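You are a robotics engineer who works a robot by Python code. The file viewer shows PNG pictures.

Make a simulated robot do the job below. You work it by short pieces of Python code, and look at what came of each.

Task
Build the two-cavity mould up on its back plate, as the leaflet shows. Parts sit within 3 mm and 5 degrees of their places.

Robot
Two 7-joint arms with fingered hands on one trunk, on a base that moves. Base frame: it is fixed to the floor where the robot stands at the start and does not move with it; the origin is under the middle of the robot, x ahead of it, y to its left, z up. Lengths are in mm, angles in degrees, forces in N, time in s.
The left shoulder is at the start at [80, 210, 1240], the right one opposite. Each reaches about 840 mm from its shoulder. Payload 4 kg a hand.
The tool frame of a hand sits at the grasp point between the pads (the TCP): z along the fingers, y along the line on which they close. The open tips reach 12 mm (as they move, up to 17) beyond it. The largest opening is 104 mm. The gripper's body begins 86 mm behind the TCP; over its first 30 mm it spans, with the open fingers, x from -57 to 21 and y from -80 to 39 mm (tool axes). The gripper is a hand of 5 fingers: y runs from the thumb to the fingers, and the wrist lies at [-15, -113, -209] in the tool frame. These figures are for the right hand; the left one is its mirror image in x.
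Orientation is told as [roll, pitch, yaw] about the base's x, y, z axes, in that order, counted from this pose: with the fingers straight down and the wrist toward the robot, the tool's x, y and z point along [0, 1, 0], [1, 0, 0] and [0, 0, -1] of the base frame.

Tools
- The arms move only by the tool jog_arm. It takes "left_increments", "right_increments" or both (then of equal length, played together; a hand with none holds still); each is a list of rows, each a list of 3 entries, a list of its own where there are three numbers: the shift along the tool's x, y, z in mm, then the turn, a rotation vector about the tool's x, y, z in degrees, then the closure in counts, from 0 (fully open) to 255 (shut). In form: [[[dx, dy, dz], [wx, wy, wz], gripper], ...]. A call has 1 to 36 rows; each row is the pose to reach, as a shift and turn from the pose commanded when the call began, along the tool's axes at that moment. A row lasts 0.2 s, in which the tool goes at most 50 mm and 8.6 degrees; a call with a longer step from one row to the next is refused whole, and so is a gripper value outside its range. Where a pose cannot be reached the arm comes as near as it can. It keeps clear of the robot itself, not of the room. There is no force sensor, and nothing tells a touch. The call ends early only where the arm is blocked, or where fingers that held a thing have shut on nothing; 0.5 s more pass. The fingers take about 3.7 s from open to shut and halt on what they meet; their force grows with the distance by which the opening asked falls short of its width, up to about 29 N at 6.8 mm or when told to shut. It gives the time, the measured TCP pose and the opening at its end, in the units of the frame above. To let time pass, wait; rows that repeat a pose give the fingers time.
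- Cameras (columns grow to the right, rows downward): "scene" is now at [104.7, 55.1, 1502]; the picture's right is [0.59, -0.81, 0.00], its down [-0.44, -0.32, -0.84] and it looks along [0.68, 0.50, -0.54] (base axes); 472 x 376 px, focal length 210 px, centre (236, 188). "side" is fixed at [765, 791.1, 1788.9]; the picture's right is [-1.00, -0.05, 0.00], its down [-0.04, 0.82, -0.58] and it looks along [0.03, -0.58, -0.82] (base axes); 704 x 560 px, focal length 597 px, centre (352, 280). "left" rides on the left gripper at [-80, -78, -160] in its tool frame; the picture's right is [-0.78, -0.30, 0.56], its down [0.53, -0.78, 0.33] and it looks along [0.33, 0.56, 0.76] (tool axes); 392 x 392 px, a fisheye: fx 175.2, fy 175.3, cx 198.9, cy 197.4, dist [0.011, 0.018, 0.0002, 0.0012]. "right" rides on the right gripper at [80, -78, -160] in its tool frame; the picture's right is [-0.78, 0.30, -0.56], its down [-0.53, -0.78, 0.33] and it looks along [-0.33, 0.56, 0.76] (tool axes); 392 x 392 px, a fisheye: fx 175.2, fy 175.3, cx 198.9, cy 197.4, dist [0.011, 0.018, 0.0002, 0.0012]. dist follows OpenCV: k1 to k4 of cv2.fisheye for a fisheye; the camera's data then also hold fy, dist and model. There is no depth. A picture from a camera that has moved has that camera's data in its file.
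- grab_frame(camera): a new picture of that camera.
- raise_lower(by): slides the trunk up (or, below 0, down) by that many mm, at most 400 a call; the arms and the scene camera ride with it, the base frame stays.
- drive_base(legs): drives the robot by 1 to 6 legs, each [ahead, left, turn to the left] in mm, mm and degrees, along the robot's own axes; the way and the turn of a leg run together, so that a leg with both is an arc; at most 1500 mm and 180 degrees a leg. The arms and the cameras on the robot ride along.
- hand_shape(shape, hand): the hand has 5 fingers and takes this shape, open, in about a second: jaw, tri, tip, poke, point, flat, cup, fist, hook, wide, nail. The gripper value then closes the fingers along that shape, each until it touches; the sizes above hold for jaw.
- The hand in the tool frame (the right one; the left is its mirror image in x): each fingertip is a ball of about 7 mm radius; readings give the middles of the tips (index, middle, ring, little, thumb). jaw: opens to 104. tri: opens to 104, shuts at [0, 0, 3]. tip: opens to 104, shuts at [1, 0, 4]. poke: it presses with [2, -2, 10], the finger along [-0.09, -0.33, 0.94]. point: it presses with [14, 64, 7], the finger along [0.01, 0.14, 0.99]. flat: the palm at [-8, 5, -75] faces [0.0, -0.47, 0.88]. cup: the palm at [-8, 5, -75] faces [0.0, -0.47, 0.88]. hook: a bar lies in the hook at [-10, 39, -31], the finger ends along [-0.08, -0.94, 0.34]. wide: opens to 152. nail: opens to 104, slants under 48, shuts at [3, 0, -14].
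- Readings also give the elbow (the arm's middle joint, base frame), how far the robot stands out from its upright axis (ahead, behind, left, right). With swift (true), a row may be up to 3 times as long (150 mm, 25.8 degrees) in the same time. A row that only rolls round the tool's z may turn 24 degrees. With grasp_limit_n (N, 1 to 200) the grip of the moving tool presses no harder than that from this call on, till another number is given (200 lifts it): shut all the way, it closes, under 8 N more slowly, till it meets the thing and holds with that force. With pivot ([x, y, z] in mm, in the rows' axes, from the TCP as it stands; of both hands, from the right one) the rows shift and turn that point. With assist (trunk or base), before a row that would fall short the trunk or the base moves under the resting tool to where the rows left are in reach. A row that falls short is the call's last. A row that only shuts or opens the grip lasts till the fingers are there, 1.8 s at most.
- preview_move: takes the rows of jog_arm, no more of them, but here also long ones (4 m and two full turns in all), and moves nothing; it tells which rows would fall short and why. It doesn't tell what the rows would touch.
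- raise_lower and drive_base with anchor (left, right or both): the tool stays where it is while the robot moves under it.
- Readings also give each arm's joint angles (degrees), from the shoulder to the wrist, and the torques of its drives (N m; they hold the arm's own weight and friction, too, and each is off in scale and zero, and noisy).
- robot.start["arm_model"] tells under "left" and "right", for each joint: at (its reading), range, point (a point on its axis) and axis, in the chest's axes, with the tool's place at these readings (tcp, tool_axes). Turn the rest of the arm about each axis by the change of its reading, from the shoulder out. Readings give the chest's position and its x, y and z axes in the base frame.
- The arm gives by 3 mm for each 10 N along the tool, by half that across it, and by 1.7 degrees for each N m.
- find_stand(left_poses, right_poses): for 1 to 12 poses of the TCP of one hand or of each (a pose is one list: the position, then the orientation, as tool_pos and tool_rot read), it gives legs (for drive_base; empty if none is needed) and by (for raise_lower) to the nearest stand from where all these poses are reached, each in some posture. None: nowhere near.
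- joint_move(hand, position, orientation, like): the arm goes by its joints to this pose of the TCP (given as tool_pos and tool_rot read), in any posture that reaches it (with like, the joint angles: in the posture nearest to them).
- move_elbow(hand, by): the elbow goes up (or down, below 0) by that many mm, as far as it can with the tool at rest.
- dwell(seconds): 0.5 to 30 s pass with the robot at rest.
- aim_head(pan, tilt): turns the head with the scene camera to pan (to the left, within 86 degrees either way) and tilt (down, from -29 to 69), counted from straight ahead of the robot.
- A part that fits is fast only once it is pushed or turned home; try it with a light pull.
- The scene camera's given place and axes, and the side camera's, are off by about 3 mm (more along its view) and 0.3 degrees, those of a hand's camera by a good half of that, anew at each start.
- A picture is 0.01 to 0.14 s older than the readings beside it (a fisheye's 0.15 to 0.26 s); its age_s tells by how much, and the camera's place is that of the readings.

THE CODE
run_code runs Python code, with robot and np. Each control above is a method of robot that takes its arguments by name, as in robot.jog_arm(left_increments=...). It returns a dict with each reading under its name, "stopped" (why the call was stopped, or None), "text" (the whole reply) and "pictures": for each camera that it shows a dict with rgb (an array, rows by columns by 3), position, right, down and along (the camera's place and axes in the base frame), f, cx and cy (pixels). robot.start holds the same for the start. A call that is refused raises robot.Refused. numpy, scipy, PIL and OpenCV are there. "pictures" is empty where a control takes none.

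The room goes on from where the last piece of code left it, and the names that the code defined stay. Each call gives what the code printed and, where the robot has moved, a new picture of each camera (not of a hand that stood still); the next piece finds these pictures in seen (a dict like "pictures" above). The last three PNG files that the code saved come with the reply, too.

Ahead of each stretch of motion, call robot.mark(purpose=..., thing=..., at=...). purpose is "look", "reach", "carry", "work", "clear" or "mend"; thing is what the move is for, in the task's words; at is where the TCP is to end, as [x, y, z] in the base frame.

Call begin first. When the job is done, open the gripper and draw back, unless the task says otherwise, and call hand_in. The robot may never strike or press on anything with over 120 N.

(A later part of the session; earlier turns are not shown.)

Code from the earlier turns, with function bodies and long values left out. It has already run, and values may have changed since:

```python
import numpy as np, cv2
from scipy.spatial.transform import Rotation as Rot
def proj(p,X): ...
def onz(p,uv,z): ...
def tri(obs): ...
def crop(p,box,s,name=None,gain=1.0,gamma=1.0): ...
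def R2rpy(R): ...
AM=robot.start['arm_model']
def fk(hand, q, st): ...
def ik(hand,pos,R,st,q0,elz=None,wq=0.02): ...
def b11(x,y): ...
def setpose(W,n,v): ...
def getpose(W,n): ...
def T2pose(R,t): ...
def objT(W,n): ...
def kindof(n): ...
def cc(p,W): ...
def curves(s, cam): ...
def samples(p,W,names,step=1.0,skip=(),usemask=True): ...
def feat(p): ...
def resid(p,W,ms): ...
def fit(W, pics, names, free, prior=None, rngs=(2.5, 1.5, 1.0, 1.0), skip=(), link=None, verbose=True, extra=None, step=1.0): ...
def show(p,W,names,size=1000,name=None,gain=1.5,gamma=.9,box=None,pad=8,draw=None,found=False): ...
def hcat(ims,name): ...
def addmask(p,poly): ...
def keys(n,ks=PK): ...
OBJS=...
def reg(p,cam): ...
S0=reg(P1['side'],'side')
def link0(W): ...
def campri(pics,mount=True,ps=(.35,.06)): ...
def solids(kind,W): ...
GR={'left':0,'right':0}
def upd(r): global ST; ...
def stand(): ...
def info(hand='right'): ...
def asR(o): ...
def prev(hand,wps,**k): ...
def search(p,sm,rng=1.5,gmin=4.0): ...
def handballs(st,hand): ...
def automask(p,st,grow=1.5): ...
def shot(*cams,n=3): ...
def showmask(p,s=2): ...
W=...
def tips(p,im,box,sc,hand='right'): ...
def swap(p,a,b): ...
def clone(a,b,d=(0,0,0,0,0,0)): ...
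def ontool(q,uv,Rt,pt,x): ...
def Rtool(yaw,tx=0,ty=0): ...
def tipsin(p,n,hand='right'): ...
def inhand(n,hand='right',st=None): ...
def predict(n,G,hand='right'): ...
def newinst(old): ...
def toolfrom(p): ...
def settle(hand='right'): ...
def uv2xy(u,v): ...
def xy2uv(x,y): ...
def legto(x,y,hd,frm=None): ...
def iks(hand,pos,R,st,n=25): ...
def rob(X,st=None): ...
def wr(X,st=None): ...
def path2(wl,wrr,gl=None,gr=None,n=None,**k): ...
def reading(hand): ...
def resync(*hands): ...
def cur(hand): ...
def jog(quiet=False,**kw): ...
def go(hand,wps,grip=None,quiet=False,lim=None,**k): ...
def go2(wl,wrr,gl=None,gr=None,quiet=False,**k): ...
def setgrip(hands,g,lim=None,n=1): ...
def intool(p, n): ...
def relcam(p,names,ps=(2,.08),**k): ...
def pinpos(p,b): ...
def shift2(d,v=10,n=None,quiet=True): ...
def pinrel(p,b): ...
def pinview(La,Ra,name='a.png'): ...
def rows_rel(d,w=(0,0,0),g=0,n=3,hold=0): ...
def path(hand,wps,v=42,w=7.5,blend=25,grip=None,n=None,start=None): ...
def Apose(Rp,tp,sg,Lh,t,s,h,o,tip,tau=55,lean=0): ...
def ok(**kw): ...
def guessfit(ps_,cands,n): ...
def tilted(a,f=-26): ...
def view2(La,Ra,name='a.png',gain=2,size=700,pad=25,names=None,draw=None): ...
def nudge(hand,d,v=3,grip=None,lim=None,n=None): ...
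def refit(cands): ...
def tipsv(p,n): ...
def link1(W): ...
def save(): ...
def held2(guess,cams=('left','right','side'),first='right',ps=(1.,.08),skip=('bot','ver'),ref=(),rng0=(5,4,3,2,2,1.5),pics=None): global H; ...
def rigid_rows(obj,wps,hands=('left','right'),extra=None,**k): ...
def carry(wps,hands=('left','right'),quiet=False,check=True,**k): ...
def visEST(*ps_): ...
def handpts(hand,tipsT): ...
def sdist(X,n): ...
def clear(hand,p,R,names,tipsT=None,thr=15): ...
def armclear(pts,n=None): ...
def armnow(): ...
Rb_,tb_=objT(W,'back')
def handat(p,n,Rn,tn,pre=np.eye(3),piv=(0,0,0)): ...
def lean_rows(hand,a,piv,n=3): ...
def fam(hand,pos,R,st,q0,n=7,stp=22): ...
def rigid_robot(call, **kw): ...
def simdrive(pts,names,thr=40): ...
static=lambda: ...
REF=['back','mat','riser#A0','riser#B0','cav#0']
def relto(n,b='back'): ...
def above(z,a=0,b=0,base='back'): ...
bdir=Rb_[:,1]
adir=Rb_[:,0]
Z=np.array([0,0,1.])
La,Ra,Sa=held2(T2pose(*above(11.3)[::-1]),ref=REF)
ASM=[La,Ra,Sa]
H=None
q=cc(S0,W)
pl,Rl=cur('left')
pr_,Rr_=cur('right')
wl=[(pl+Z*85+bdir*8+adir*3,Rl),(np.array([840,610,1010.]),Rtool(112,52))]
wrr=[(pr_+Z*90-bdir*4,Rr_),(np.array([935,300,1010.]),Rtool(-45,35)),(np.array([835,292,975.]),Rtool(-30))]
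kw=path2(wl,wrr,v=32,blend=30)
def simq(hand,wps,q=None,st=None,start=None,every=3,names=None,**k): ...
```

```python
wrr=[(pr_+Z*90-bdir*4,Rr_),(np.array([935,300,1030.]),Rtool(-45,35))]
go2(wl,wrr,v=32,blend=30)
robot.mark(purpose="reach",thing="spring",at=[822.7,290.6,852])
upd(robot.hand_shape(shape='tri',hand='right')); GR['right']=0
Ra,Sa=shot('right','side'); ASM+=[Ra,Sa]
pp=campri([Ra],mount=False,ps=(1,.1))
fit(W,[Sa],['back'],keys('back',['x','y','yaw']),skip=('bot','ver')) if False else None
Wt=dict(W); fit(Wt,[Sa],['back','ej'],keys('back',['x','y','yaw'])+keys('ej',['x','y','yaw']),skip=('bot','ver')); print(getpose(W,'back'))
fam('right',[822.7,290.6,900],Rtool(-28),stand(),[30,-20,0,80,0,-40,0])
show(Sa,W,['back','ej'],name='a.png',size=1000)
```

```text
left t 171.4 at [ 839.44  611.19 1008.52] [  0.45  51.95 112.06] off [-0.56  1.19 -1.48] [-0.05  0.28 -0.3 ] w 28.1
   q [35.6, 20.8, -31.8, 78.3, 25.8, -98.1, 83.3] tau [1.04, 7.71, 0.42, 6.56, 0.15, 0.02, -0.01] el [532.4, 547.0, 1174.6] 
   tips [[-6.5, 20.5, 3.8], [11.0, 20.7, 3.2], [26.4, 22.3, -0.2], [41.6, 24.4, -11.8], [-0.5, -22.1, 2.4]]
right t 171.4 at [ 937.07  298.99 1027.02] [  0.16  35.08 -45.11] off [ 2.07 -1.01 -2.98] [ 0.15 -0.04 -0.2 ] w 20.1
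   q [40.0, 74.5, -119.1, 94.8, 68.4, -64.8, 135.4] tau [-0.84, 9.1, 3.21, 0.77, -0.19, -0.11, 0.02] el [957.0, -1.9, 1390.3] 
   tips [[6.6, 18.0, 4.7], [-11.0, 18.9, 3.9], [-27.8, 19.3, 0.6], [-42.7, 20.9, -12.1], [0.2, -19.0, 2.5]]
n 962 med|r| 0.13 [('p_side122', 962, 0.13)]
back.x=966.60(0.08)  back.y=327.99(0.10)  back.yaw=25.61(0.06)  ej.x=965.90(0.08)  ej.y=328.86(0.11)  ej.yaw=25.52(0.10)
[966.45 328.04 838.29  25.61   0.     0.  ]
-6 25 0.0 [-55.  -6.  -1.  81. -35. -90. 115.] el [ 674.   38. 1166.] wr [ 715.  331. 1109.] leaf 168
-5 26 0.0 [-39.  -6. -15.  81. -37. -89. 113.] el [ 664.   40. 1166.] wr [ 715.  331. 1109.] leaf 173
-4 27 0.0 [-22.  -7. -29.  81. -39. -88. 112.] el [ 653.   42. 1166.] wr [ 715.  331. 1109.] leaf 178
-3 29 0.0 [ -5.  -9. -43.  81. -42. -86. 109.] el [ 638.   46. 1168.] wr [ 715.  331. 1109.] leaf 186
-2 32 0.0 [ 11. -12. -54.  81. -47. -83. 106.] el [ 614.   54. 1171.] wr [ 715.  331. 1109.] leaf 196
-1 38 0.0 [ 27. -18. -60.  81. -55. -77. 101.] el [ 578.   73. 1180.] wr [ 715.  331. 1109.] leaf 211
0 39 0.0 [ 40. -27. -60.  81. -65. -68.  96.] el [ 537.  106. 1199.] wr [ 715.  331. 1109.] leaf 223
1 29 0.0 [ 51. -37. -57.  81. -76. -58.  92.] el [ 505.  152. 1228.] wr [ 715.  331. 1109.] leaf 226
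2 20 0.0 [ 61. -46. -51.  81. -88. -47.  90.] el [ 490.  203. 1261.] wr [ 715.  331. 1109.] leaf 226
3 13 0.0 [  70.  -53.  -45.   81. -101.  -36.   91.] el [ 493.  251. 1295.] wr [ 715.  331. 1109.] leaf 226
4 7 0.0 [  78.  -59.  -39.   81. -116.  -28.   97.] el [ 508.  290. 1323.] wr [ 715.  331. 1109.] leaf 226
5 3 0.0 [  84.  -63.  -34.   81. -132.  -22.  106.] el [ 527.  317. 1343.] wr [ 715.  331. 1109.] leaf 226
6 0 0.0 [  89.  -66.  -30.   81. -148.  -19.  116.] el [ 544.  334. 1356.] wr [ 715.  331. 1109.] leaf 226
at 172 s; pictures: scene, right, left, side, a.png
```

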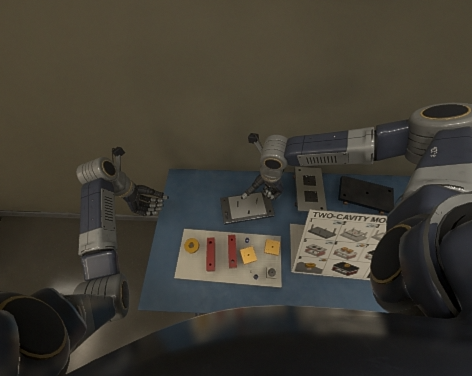

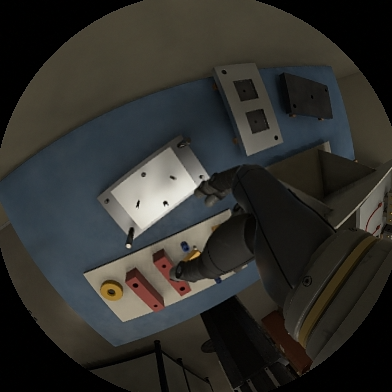

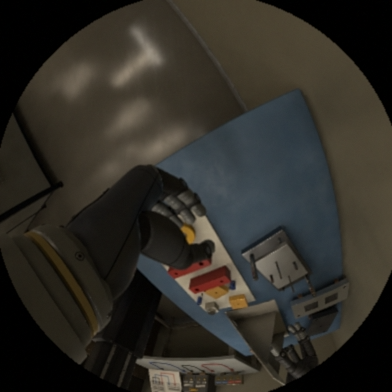

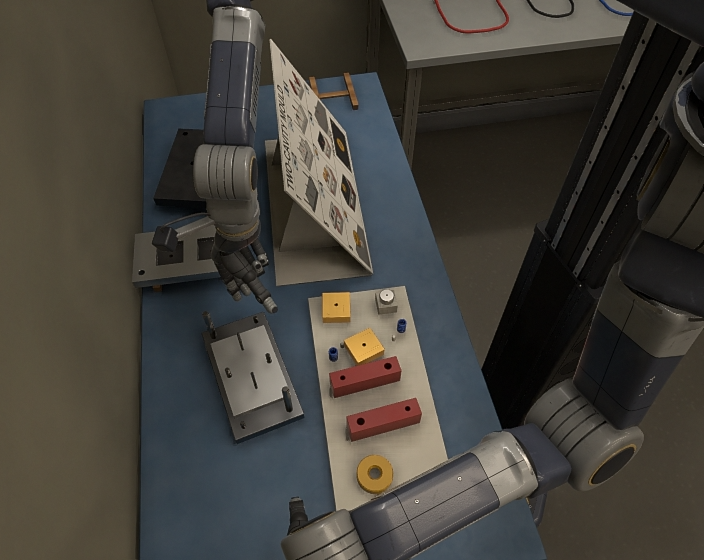

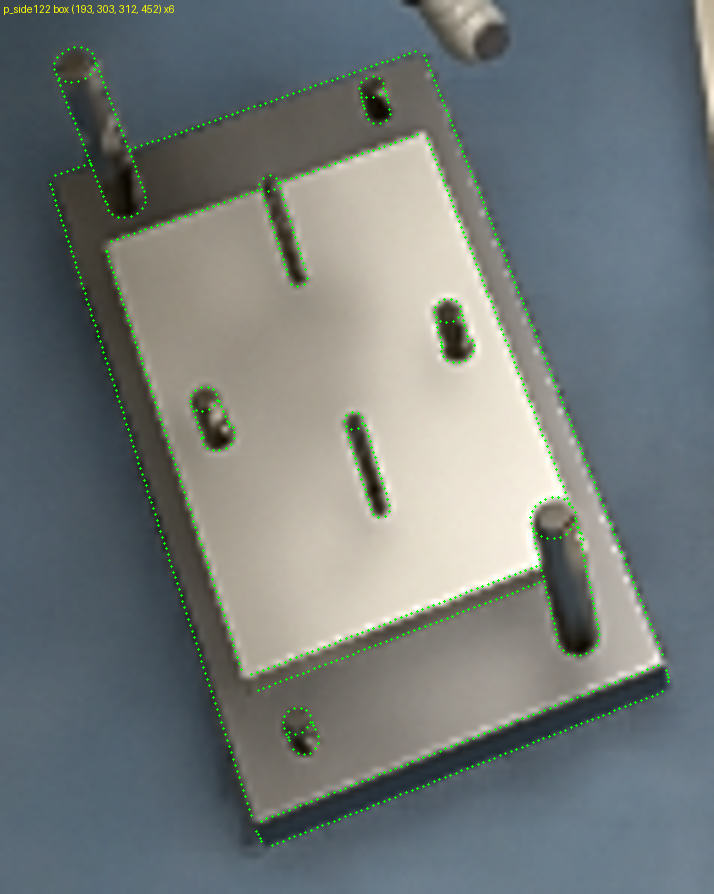

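```python
import inspect
S,C,Rr=shot('side','scene','right')
hcat([crop(S,(150,120,560,430),2.4,gain=1.2),crop(C,(0,0,472,376),2,gain=1.2)],'a.png')
show(Rr,W,['back','ej','spring#A0','ins#A0','ins#B0','riser#A0','peg#A'],size=1000,name='b.png',gain=2)
print(stand(),cur('right'),ST['right_joint angles'],ST['right_fingertips'])
print(AM['right']['range'])
print(solids('spring',W),solids('back',W),solids('ej',W))
```

```text
(517.6, 241.8, 25.8, 1462.3) (array([ 935.83,  299.6 , 1028.81]), array([[ 0.71,  0.58, -0.4 ],
       [ 0.71, -0.58,  0.41],
       [ 0.  , -0.57, -0.82]])) [40.0, 74.5, -119.1, 94.8, 68.4, -64.8, 135.4] [[9.1, 57.8, 2.3], [-8.9, 58.0, 3.6], [-25.3, -8.3, -51.7], [-36.4, -9.3, -57.0], [-0.6, -57.8, 2.2]]
[[-107.0, 107.0], [-66.0, 124.0], [-147.0, 147.0], [2.0, 147.0], [-164.0, 164.0], [-115.0, 115.0], [-172.0, 172.0]]
[('cyl', 0, 0, np.float64(7.960755761541398), np.float64(-26.33772412473811), 0), ('hole', 0, 0, np.float64(4.861642013087121), 0)] [('box', 0, 0, np.float64(59.8317934926987), np.float64(110.04243150091558), np.float64(-19.089347219852247), 0), ('cyl', np.float64(39.968240097074165), np.float64(-93.02185438287084), np.float64(5.8751688909271), 0, np.float64(78.29935018844746)), ('cyl', np.float64(40.05986158263038), np.float64(93.02185438287084), np.float64(3.739997729837729), 0, np.float64(15.396879707251852)), ('cyl', np.float64(36.1343034403904), 0, np.float64(3.8422252262720407), 0, np.float64(35.182128337528596)), ('cyl', np.float64(-39.968240097074165), np.float64(93.02185438287084), np.float64(5.8751688909271), 0, np.float64(78.29935018844746)), ('cyl', np.float64(-40.05986158263038), np.float64(-93.02185438287084), np.float64(3.739997729837729), 0, np.float64(15.396879707251852)), ('cyl', np.float64(-36.1343034403904), 0, np.float64(3.8422252262720407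), 0, np.float64(35.182128337528596))] [('box', 0, 0, np.float64(49.95059918393574), np.float64(73.67036443487682), np.float64(-11.15070366706048), 0), ('hole', np.float64(36.1343034403904), 0, np.float64(4.773067852374582), 0), ('cyl', 0, np.float64(40.03040568714012), np.float64(2.5999544928835716), 0, np.float64(56.02878899282178)), ('hole', np.float64(-36.1343034403904), 0, np.float64(4.773067852374582), 0), ('cyl', 0, np.float64(-40.03040568714012), np.float64(2.5999544928835716), 0, np.float64(56.02878899282178))]
at 172 s; pictures: a.png, b.png
```

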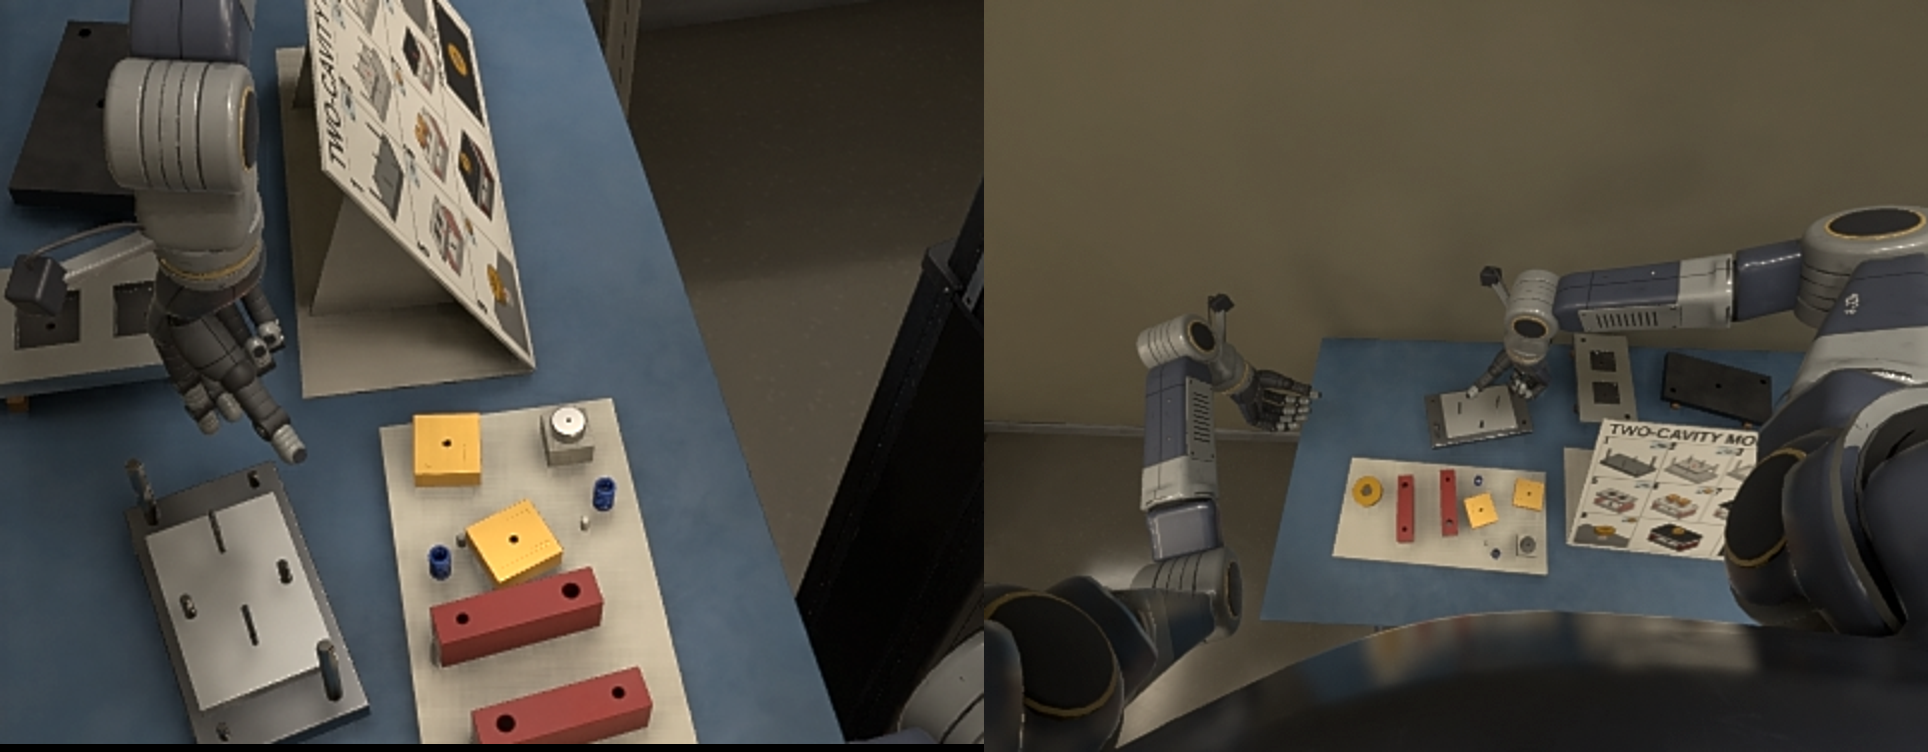

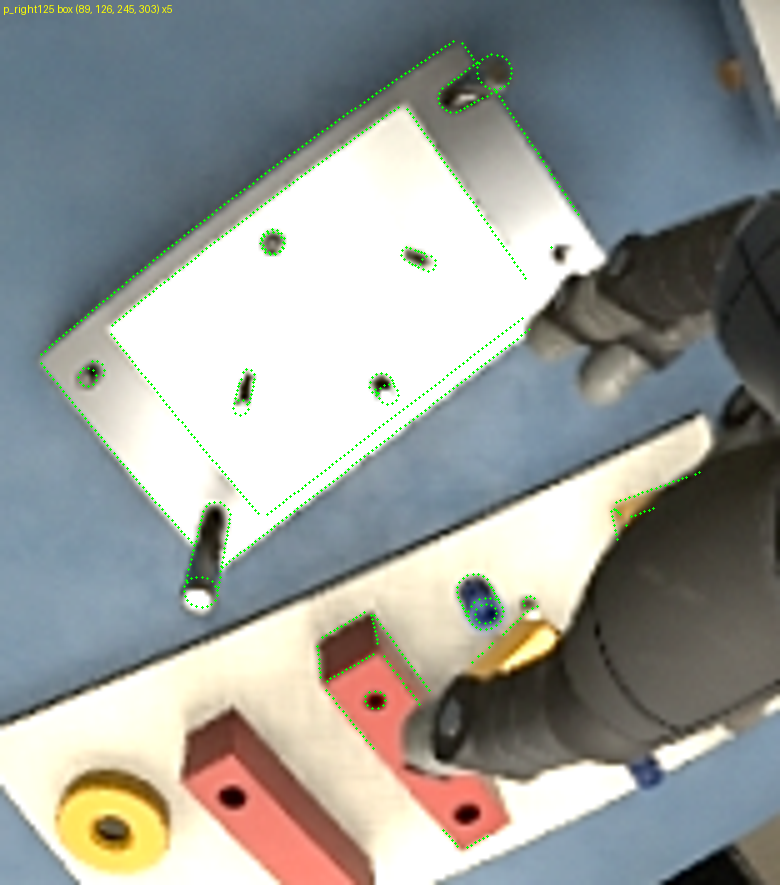

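```python
q0=np.array(ST['right_joint angles']); st=stand()
tg=np.array([822.7,290.6,925.]); Rg=Rtool(-28)
q1,e,pts=ik('right',tg,Rg,st,np.array([27,-18,-60,81,-55,-77,101.])); print(q1.round(0),e,pts[3].round(0),armclear(pts))
for s in np.linspace(0,1,11):
    p,R,pts=fk('right',q0+(q1-q0)*s,st); print(round(s,1),p.round(0),R2rpy(R),'el',pts[3].round(0),armclear(pts),clear('right',p,R,static(),thr=25))
print('cartesian'); simq('right',[(tg,Rg)],every=1)
fam('right',tg,Rg,st,q1)
```

```text
[ 26. -20. -60.  87. -55. -80.  98.] 0.0012375870041826105 [ 570.   72. 1183.] 219
0.0 [ 937.  303. 1028.] [  0.42  35.15 -45.07] el [ 960.   -0. 1391.] 180 []
0.1 [ 926.  350. 1022.] [  8.91  35.59 -33.07] el [ 946.    9. 1343.] 165 []
0.2 [ 919.  390. 1020.] [ 16.81  33.92 -23.95] el [ 924.   20. 1298.] 142 []
0.3 [ 914.  421. 1020.] [ 22.88  30.78 -18.39] el [ 894.   31. 1257.] 117 []
0.4 [ 913.  440. 1017.] [ 26.59  26.91 -16.24] el [ 858.   42. 1223.] 94 []
0.5 [ 912.  445. 1011.] [ 27.81  22.79 -16.84] el [ 816.   51. 1196.] 93 []
0.6 [909. 438. 998.] [ 26.58  18.61 -19.28] el [ 769.   60. 1176.] 107 []
0.7 [901. 417. 981.] [ 23.01  14.29 -22.57] el [ 720.   66. 1165.] 134 []
0.8 [884. 384. 960.] [ 17.27   9.73 -25.72] el [ 669.   70. 1162.] 165 []
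0.9 [858. 341. 940.] [  9.55   4.89 -27.8 ] el [ 619.   72. 1168.] 194 []
1.0 [823. 291. 925.] [ -0.  -0. -28.] el [ 570.   72. 1183.] 219 []
cartesian
0 [  38.   74. -121.   96.   64.  -66.  139.] 0.0 el [ 962.    8. 1389.] wr [ 926.  276. 1258.] leaf 174 []
1 [  33.   72. -125.   98.   56.  -69.  147.] 0.0 el [ 965.   33. 1379.] wr [ 888.  289. 1240.] leaf 165 []
2 [  28.   69. -127.   98.   50.  -74.  154.] 0.0 el [ 965.   62. 1364.] wr [ 850.  300. 1221.] leaf 158 []
3 [  21.   65. -130.   97.   45.  -79.  160.] 0.0 el [ 959.   94. 1347.] wr [ 811.  311. 1199.] leaf 153 []
4 [  14.   61. -131.   94.   41.  -84.  164.] 0.0 el [ 947.  127. 1326.] wr [ 773.  320. 1175.] leaf 148 []
5 [   7.   56. -132.   89.   39.  -89.  168.] 0.0 el [ 928.  158. 1304.] wr [ 735.  327. 1148.] leaf 144 []
6 [   3.   53. -132.   87.   38.  -92.  169.] 0.0 el [ 916.  172. 1293.] wr [ 715.  331. 1134.] leaf 143 []
-6 20 0.0 [-72.  -7.  13.  87. -32. -95. 114.] el [ 685.   33. 1166.] wr [ 715.  331. 1134.] leaf 167
-5 21 0.0 [-55.  -7.  -1.  87. -35. -94. 112.] el [ 674.   35. 1166.] wr [ 715.  331. 1134.] leaf 173
-4 22 0.0 [-39.  -7. -15.  87. -37. -93. 110.] el [ 663.   36. 1167.] wr [ 715.  331. 1134.] leaf 178
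-3 24 0.0 [-22.  -8. -29.  87. -39. -91. 109.] el [ 650.   39. 1167.] wr [ 715.  331. 1134.] leaf 185
-2 26 0.0 [ -6. -10. -42.  87. -43. -89. 106.] el [ 634.   43. 1169.] wr [ 715.  331. 1134.] leaf 193
-1 29 0.0 [ 11. -13. -53.  87. -48. -86. 103.] el [ 608.   52. 1173.] wr [ 715.  331. 1134.] leaf 204
0 35 0.0 [ 26. -20. -60.  87. -55. -80.  98.] el [ 570.   72. 1183.] wr [ 715.  331. 1134.] leaf 219
1 37 0.0 [ 39. -29. -60.  87. -65. -71.  92.] el [ 528.  106. 1204.] wr [ 715.  331. 1134.] leaf 231
2 27 0.0 [ 50. -39. -57.  87. -75. -60.  88.] el [ 495.  152. 1235.] wr [ 715.  331. 1134.] leaf 232
3 18 0.0 [ 60. -48. -52.  87. -87. -48.  86.] el [ 480.  204. 1272.] wr [ 715.  331. 1134.] leaf 232
4 9 0.0 [ 69. -57. -45.  87. -99. -37.  87.] el [ 483.  254. 1309.] wr [ 715.  331. 1134.] leaf 232
5 3 0.0 [  77.  -63.  -39.   87. -113.  -28.   92.] el [ 499.  294. 1340.] wr [ 715.  331. 1134.] leaf 232
6 0 0.0 [  81.  -66.  -36.   87. -123.  -24.   97.] el [ 512.  312. 1355.] wr [ 715.  331. 1134.] leaf 232
at 172 s; pictures: none, as the robot has not moved
```

```python
robot.mark(purpose='reach',thing='spring',at=[822.7,290.6,850])
r=upd(robot.joint_move(hand='right',position=[822.7,290.6,915],orientation=[0,0,-28],like=[20,-17,-58,86,-52,-82,100]))
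print(r['stopped'],r['text'][:600]); resync(); print(cur('right'),ST['right_joint angles'])
Rr,=shot('right')
show(Rr,W,['spring#A0','ins#B0','riser#A0','peg#A','back'],size=1000,name='b.png',gain=1.6)
```

```text
None time: 176.2
left_tool_pos: [837.5, 612.2, 1007.8]
left_tool_rot: [0.4, 52.0, 112.0]
left_grip_width: 28.1
left_shape: jaw
left_fingertips: [[-6.5, 20.5, 3.8], [11.0, 20.7, 3.2], [26.4, 22.3, -0.2], [41.6, 24.4, -11.8], [-0.5, -22.1, 2.4]]
left_joint angles: [35.5, 21.0, -31.8, 78.1, 25.9, -98.2, 83.5]
left_joint torques: [0.47, 7.77, 0.53, 6.91, 0.27, 0.06, -0.02]
left_elbow: [529.5, 549.8, 1176.0]
right_tool_pos: [822.9, 292.8, 914.9]
right_tool_rot: [0.0, -0.1, -28.0]
right_grip_width: 102.7
right_shape: tri
right_fingertips: [[8.8, 57.3, 2.9], [-9.0, 59.1, 4.1], [-25.2, -7.3, -54.6], [-35.8
(array([822.82, 292.67, 915.1 ]), array([[ 0.47,  0.88,  0.  ],
       [ 0.88, -0.47, -0.  ],
       [ 0.  ,  0.  , -1.  ]])) [19.1, -14.2, -59.2, 84.1, -49.7, -83.1, 102.8]
at 176 s; pictures: scene, right, side, b.png
```

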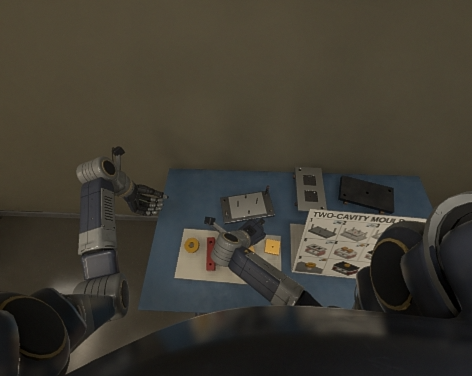

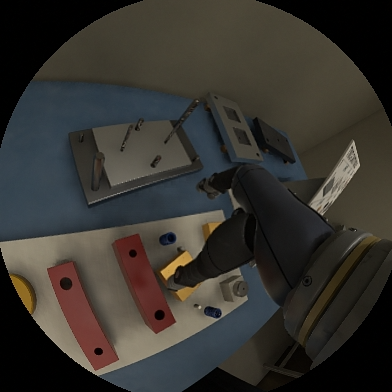

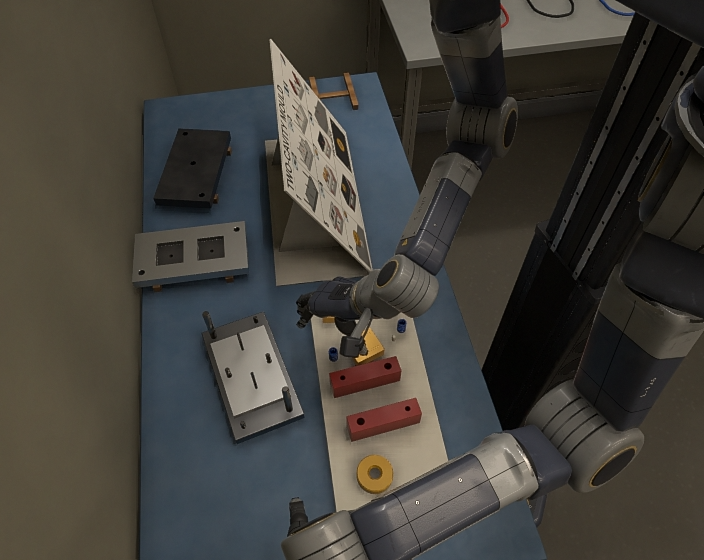

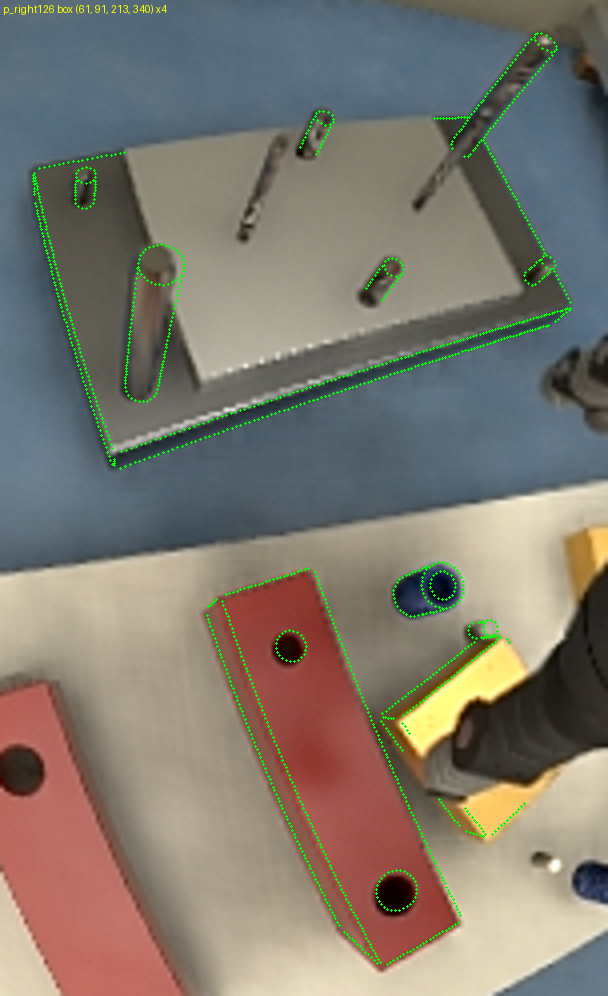

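```python
relcam(Rr,['back','ej','riser#A0','riser#B0','mat','spring#A0','ins#B0'])
print(intool(Rr,None)[0],cur('right')[0]); print(intool(Rr,'spring#A0')[1])
def tritips(w,m=1):
    y=w/2+6.5
    return np.array([[8.6,y,3],[-8.6,y,4],[-25.2,-7.3,-54.6],[-36,-9,-57],[-.5,-y-1,2.5]])*[m,1,1]
Rg=Rtool(-28); pg=np.array([822.7,290.64,849])-Rg@[0,1.8,0]
for w in (104,80,60,45,32,16):
    for z in (895,880,865,849):
        print(w,z,clear('right',[pg[0],pg[1],z],Rg,static(),tipsT=tritips(w),thr=10))
```

```text
n 2392 med|r| 0.14 [('p_right126', 2392, 0.14)]
p_right126.tx=0.18(0.19)  p_right126.ty=-0.02(0.17)  p_right126.tz=2.43(0.09)  p_right126.wx=0.01(0.03)  p_right126.wy=0.03(0.04)  p_right126.wz=-0.02(0.03)
[823.6  290.95 913.64] [822.82 292.67 915.1 ]
[-0.68 -0.77 57.29]
104 895 []
104 880 ['riser#A0[0]-thumb -0.3']
104 865 ['riser#A0[0]-thumb -6.3']
104 849 ['riser#A0[0]-thumb -6.3', 'ins#B0[0]-thumb 4.7', 'mat[0]-thumb 8.5']
80 895 []
80 880 ['riser#A0[0]-thumb 4.8']
80 865 ['riser#A0[0]-thumb 2.4', 'ins#B0[0]-thumb 5.3']
80 849 ['riser#A0[0]-thumb 2.4', 'ins#B0[0]-thumb -2.5', 'mat[0]-thumb 8.5']
60 895 []
60 880 []
60 865 ['riser#A0[0]-thumb 9.5', 'ins#B0[0]-thumb 6.8']
60 849 ['riser#A0[0]-thumb 9.2', 'ins#B0[0]-thumb 0.5', 'mat[0]-thumb 8.5']
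45 895 []
45 880 []
45 865 ['ins#B0[0]-thumb 9.2']
45 849 ['ins#B0[0]-thumb 4.2', 'mat[0]-thumb 8.5']
32 895 []
32 880 []
32 865 ['spring#A0[0]-middle 9.2']
32 849 ['ins#B0[0]-thumb 7.5', 'spring#A0[0]-middle 8.5', 'mat[0]-thumb 8.5']
16 895 []
16 880 []
16 865 ['spring#A0[0]-middle 2.7']
16 849 ['spring#A0[0]-thumb 1.3', 'mat[0]-thumb 8.5']
at 176 s; pictures: none, as the robot has not moved
```

```python
visEST(Rr); p0,Rc=cur('right')
prof=[.02,.06,.11,.17,.23,.3,.37,.45,.54,.64,.75,.86,.95,1]
d=Rc.T@(pg-p0); w=Rot.from_matrix(Rc.T@Rg).as_rotvec(degrees=True)
jog(right_increments=[[(d*s).tolist(),(w*s).tolist(),178] for s in prof],grasp_limit_n=5)
Rr,S=shot('right','side')
relcam(Rr,['back','ej','riser#A0','riser#B0','mat','spring#A0'])
print(intool(Rr,None)[0],cur('right')[0]); print(intool(Rr,'spring#A0')[1]); print(tipsv(Rr,'spring#A0'))
view2(Rr,S,names=['spring#A0'],pad=35,gain=1.6)
```

```text
right t 180.1 at [820.7  292.2  851.05] [  0.02  -0.1  -27.97] off [-0.41  0.71  2.05] [-0.03 -0.1   0.03] w 29.8
   q [22.8, -9.0, -66.3, 68.9, -46.6, -76.8, 113.6] tau [-0.61, -0.37, -0.42, 4.1, -0.92, -0.37, 0.01] el [624.3, 62.3, 1166.0] 
   tips [[9.4, 23.3, 4.9], [-9.3, 23.2, 4.5], [-25.8, -7.1, -55.1], [-35.8, -7.8, -62.1], [-0.1, -24.4, 3.5]]
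n 2533 med|r| 0.15 [('p_right127', 2533, 0.15)]
p_right127.tx=-0.24(0.12)  p_right127.ty=0.37(0.09)  p_right127.tz=2.87(0.05)  p_right127.wx=-0.02(0.02)  p_right127.wy=-0.04(0.04)  p_right127.wz=0.05(0.02)
[821.5  291.3  848.77] [820.95 291.77 849.82]
[-0.04  1.36 -7.57]
[[ 23.82  -1.96 -12.44]
 [ 14.96 -18.43 -12.04]
 [-19.62 -18.76  47.52]
 [-24.93 -27.26  54.52]
 [-22.77  12.02 -11.11]]
at 180 s; pictures: scene, right, side, a.png
```

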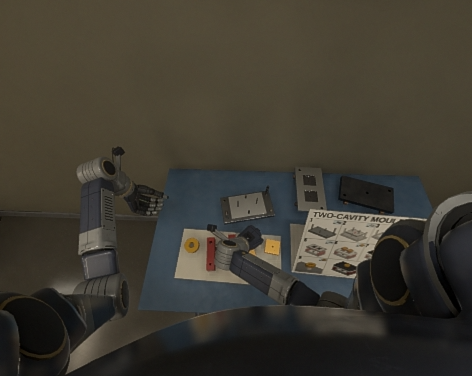

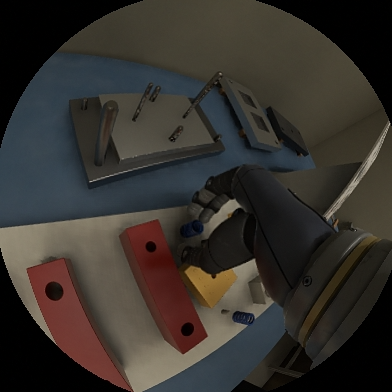

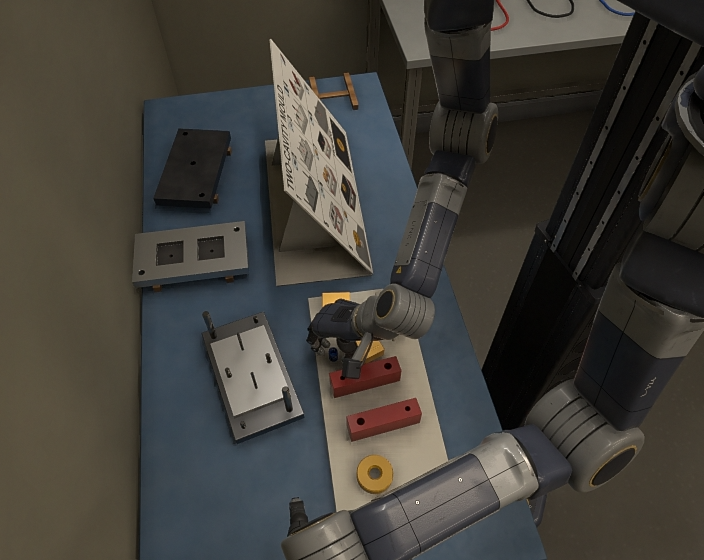

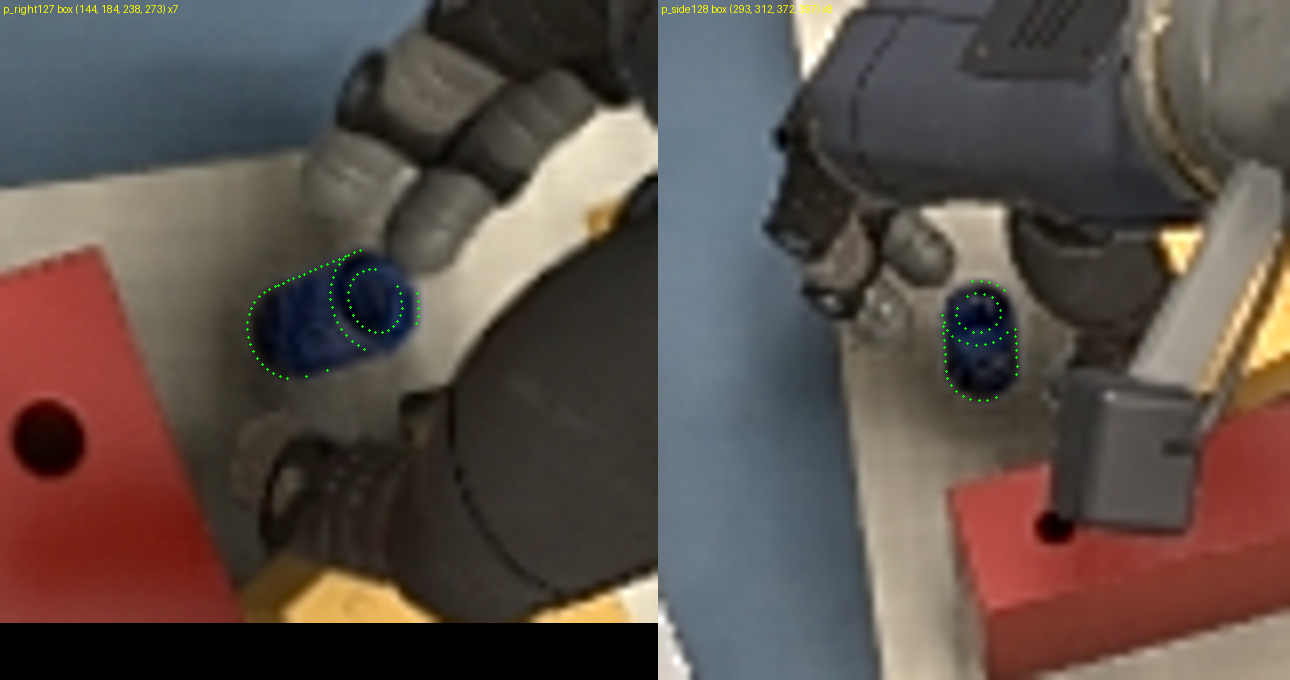

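```python
visEST(Rr)
setgrip('right',255,lim=5,n=2)
H='spring#A0'
REF=['back','ej','mat','riser#A0','riser#B0']
def held1(hand,guess,ref=None,skip=(),side=True,rng0=(4,3,2,1.5),ks=None,pics=None,pri=None):
    global H
    ref=REF if ref is None else ref
    if pics is None: H=newinst(H); setpose(W,H,guess); ps_=shot(*([hand]+(['side'] if side else [])))
    else: ps_=pics; setpose(W,H,guess)
    pp=campri([ps_[0]],mount=False,ps=(2,.08))
    for k in pp: W[k]=0
    fit(W,ps_[:1],ref,list(pp),pp,verbose=1)
    ks=ks or (['x','y','z','rx','ry'] if kindof(H) in('spring','ring','bush') else ['x','y','z','yaw','rx','ry'])
    fit(W,ps_[:1],[H],keys(H,['x','y']),rngs=rng0,skip=skip,verbose=0)
    pr={H+'.'+k:(W[H+'.'+k],(pri or (2,4))[k in('yaw','rx','ry')]) for k in ks}
    fit(W,ps_,[H],keys(H,ks),pr,rngs=(2,1.5,1,1),skip=skip,verbose=2)
    visEST(ps_[0]); Ro,to=intool(ps_[0],H); print(H,getpose(W,H),'in tool',to,'axis',Ro[:,2],'rel',relto(H))
    return ps_
Rr,S=held1('right',getpose(W,H))
view2(Rr,S,pad=35,gain=1.6)
```

```text
right t 181.8 at [820.59 291.83 850.76] [  0.02  -0.1  -27.97] off [-0.91  0.53  1.99] [-0.02 -0.06  0.01] w 6.9
   q [22.8, -9.1, -66.2, 68.8, -46.7, -76.7, 113.6] tau [-0.54, -0.2, -0.59, 4.17, -0.79, -0.45, 0.01] el [624.3, 62.3, 1166.0] 
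   tips [[9.1, 12.6, 5.3], [-9.1, 11.0, 4.8], [-25.0, -7.0, -61.6], [-35.9, -8.5, -66.6], [-0.4, -11.3, 2.9]]
n 2448 med|r| 0.16 [('p_right129', 2448, 0.16)]

n 23 med|r| 0.11 [('p_right129', 16, 0.08), ('p_side130', 7, 0.15)]
spring#129.x=822.09(1.29)  spring#129.y=290.08(1.09)  spring#129.z=856.65(1.70)  spring#129.rx=1.45(1.64)  spring#129.ry=-0.30(2.97)
spring#129 [822.09 290.08 856.65   0.     1.45  -0.3 ] in tool [-0.22  1.03 -7.67] axis [-0.02  0.01 -1.  ] rel [-146.58   28.16   18.36  -25.61    1.45   -0.3 ]
at 182 s; pictures: scene, right, side, a.png
```

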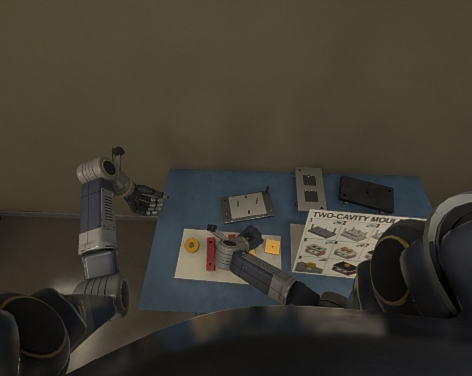

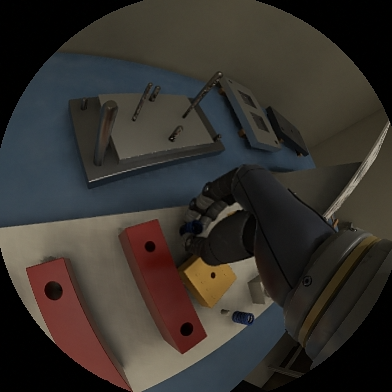

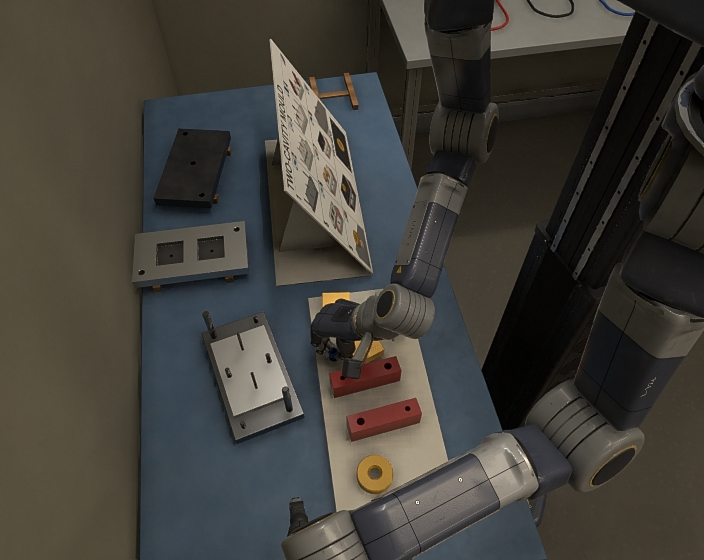

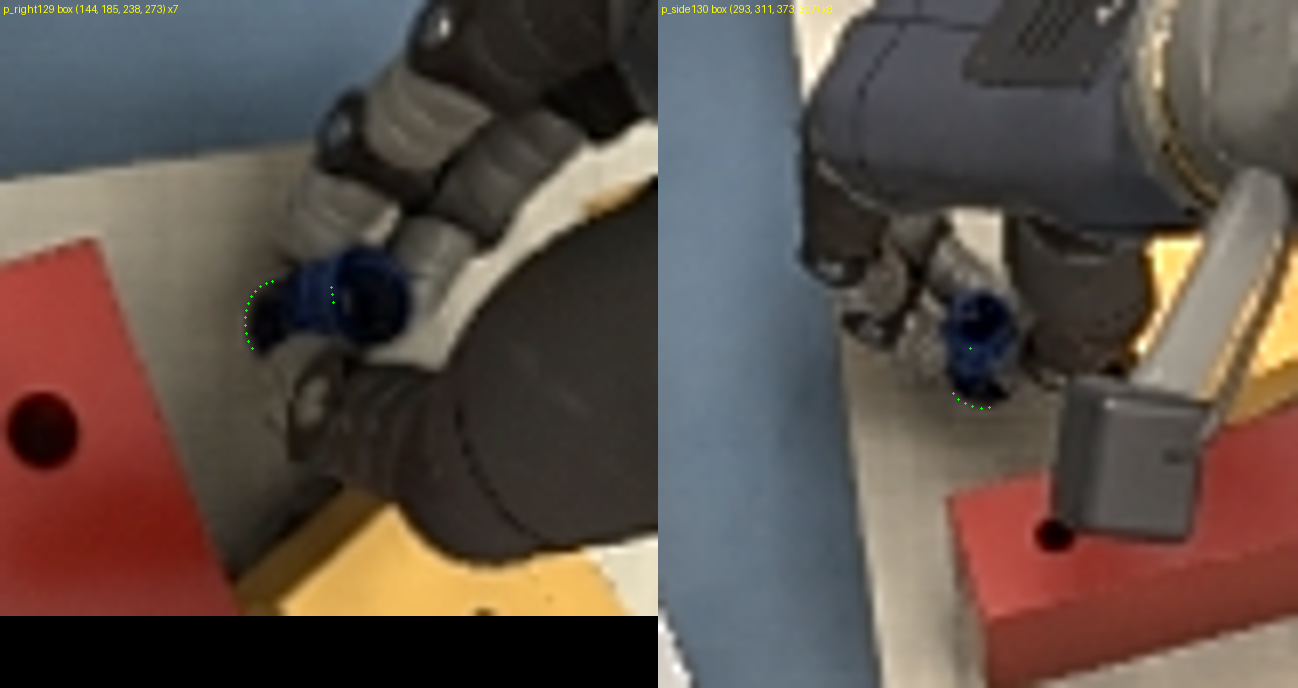

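```python
print([k for k in Rr.keys()])
Rb_,tb_=objT(W,'back')
pinN=tb_+Rb_@[-36.13,0,0]; pinF=tb_+Rb_@[36.13,0,0]; print(pinN,pinF)
for nm,pin in (('near',pinN),('far',pinF)):
    for yaw in (-40,-28,-15,0,15,25,40):
        R=Rtool(yaw); p=pin+[0,0,13+19]-R@[0,1,0]
        print(nm,yaw,clear('right',p,R,['back','ej'],thr=16),'| open',clear('right',p,R,['back','ej'],tipsT=tritips(26),thr=8))
```

```text
['position', 'right', 'down', 'along', 'f', 'cx', 'cy', 'fy', 'dist', 'model', 'age_s', 'rgb', 'rgbf', 'cam', 'id', 'objs', 'st', '_R', 'mask', '_F']
[933.87 312.42 838.29] [999.03 343.65 838.29]
near -40 ['back[6]-thumb 0.5', 'ej[0]-index 7.2'] | open ['ej[0]-thumb 7.9']
near -28 ['back[6]-thumb 0.5', 'ej[0]-index 7.2'] | open ['ej[0]-thumb 7.9']
near -15 ['back[6]-thumb 0.5', 'ej[0]-index 7.2'] | open []
near 0 ['back[6]-thumb 0.5', 'ej[0]-index 7.2'] | open []
near 15 ['back[6]-thumb 0.5', 'ej[0]-index 7.2'] | open []
near 25 ['back[6]-thumb 0.5', 'ej[0]-index 7.2'] | open []
near 40 ['back[6]-thumb 0.5', 'ej[0]-index 7.2'] | open []
far -40 ['back[3]-thumb 0.5', 'ej[0]-index 7.2'] | open ['ej[0]-thumb 8.0']
far -28 ['back[3]-thumb 0.5', 'ej[0]-index 7.2'] | open ['ej[0]-thumb 8.0']
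far -15 ['back[3]-thumb 0.5', 'ej[0]-index 7.3'] | open ['ej[0]-thumb 8.0']
far 0 ['back[3]-thumb 0.5', 'ej[0]-index 7.2'] | open ['ej[0]-thumb 8.0']
far 15 ['back[3]-thumb 0.5', 'ej[0]-index 7.2'] | open ['ej[0]-thumb 8.0']
far 25 ['back[3]-thumb 0.5', 'ej[0]-index 7.2'] | open ['ej[0]-thumb 8.0']
far 40 ['back[3]-thumb 0.5', 'ej[0]-index 7.2'] | open []
at 182 s; pictures: none, as the robot has not moved
```

```python
t_,R_=intool(Rr,None)
for a,b in [((144+440/7,185+28/7),(293+(830-657)/8,311+265/8)),((144+338/7,185+130/7),(293+(865-657)/8,311+325/8))]:
    X=tri([(cc(Rr,W),a),(cc(S,W),b)]); X0=X[0] if isinstance(X,tuple) else X; print(X,R_.T@(X0-t_))
def unmask(p,n,grow=3):
    q=cc(p,W); R,t=objT(W,n); P=[]
    for s in solids(kindof(n),W):
        if s[0]=='cyl': P+=[[s[1]+s[3]*np.cos(a),s[2]+s[3]*np.sin(a),z] for a in np.linspace(0,6.28,24) for z in s[4:6]]
        if s[0]=='box': P+=[[s[1]+i*s[3],s[2]+j*s[4],z] for i in np.linspace(-1,1,9) for j in np.linspace(-1,1,9) for z in s[5:7]]
    m=np.zeros(p['mask'].shape,np.uint8); cv2.fillConvexPoly(m,cv2.convexHull(np.round(proj(q,np.array(P,float)@R.T+t)-.5).astype(np.int32)),1)
    p['mask']=p['mask']&~(cv2.dilate(m,np.ones((2*grow+1,)*2,np.uint8))>0)
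unmask(Rr,H);unmask(S,H)
held1('right',getpose(W,'spring#A0'),pics=[Rr,S],rng0=(2,1.5,1))
view2(Rr,S,pad=12,gain=2.4)
```

```text
(array([853.91, 294.13, 884.85]), array([ 0.12,  0.06, -0.13,  0.2 ])) [ 18.28  27.26 -35.83]
(array([847.72, 294.44, 857.78]), array([ 0.32,  0.1 , -0.22,  0.49])) [15.65 21.62 -8.77]
n 2448 med|r| 0.16 [('p_right129', 2448, 0.16)]

n 149 med|r| 0.17 [('p_right129', 87, 0.21), ('p_side130', 62, 0.13)]
spring#129.x=822.35(0.26)  spring#129.y=291.04(0.72)  spring#129.z=857.37(1.06)  spring#129.rx=0.06(1.14)  spring#129.ry=0.11(0.90)
spring#129 [822.35 291.04 857.37   0.     0.06   0.11] in tool [ 0.75  0.81 -8.39] axis [-0.  0. -1.] rel [-145.94   28.91   19.08  -25.61    0.06    0.11]
at 182 s; pictures: a.png
```

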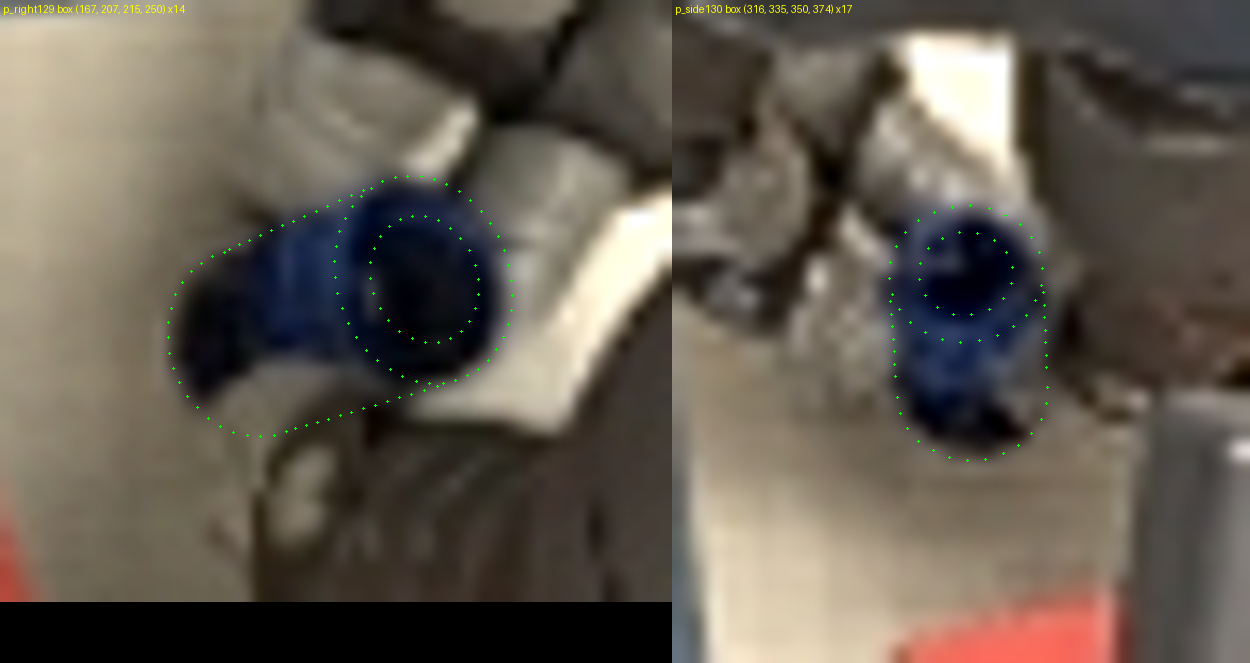

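```python
sp_t=np.array([.4,1.1,-7.6]); Rg=Rtool(-28)
pN=pinN+[0,0,35.2+3+26.3]-Rg@sp_t
robot.mark(purpose='carry',thing='spring',at=(pN-[0,0,25]).round(1).tolist())
p0,Rc=cur('right')
wps=[(p0+[0,0,40],Rg),(p0*.6+pN*.4+[0,0,42],Rg),(pN+[-8,0,10],Rg),(pN,Rg)]
simq('right',wps,v=30)
go('right',wps,v=30)
Rr,S=shot('right','side')
relcam(Rr,['back','ej','riser#A0','riser#B0','mat'])
t_,R_=intool(Rr,None); print(t_,cur('right')[0],pN)
H=newinst(H); setpose(W,H,[*(t_+R_@sp_t),0,0,0]); print(relto(H))
view2(Rr,S,names=[H,'back'],pad=5,gain=2.2,size=900)
```

```text
0 [ 21. -12. -61.  72. -49. -76. 110.] 0.0 el [ 612.   65. 1170.] wr [ 714.  331. 1071.] leaf 190 []
3 [ 23.  -5. -62.  80. -42. -83. 101.] 0.0 el [ 645.   69. 1163.] wr [ 765.  341. 1117.] leaf 168 []
6 [ 17.   9. -63.  70. -29. -82. 105.] 0.0 el [ 722.   77. 1164.] wr [ 825.  353. 1104.] leaf 114 []
right t 183.7 at [931.37 314.1  896.54] [ -0.08   0.09 -28.13] off [-1.34  1.52  1.35] [-0.03  0.12 -0.13] w 8.7
   q [18.3, 11.0, -66.6, 70.2, -26.3, -83.3, 106.4] tau [-0.16, 4.0, 0.42, 4.39, -0.99, -0.23, 0.06] el [730.0, 70.2, 1167.4] 
   tips [[9.1, 12.6, 4.1], [-9.1, 11.0, 4.8], [-24.8, -5.3, -62.3], [-36.9, -6.2, -67.0], [-0.4, -11.3, 2.9]]
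n 1587 med|r| 0.16 [('p_right131', 1587, 0.16)]
p_right131.tx=1.14(0.20)  p_right131.ty=0.40(0.16)  p_right131.tz=1.83(0.11)  p_right131.wx=0.03(0.04)  p_right131.wy=0.05(0.05)  p_right131.wz=-0.07(0.03)
[932.02 312.32 895.61] [932.18 313.19 895.73] [932.71 312.58 895.19]
[-36.85   0.06  64.92 -25.61   0.     0.  ]
at 184 s; pictures: scene, right, side, a.png
```

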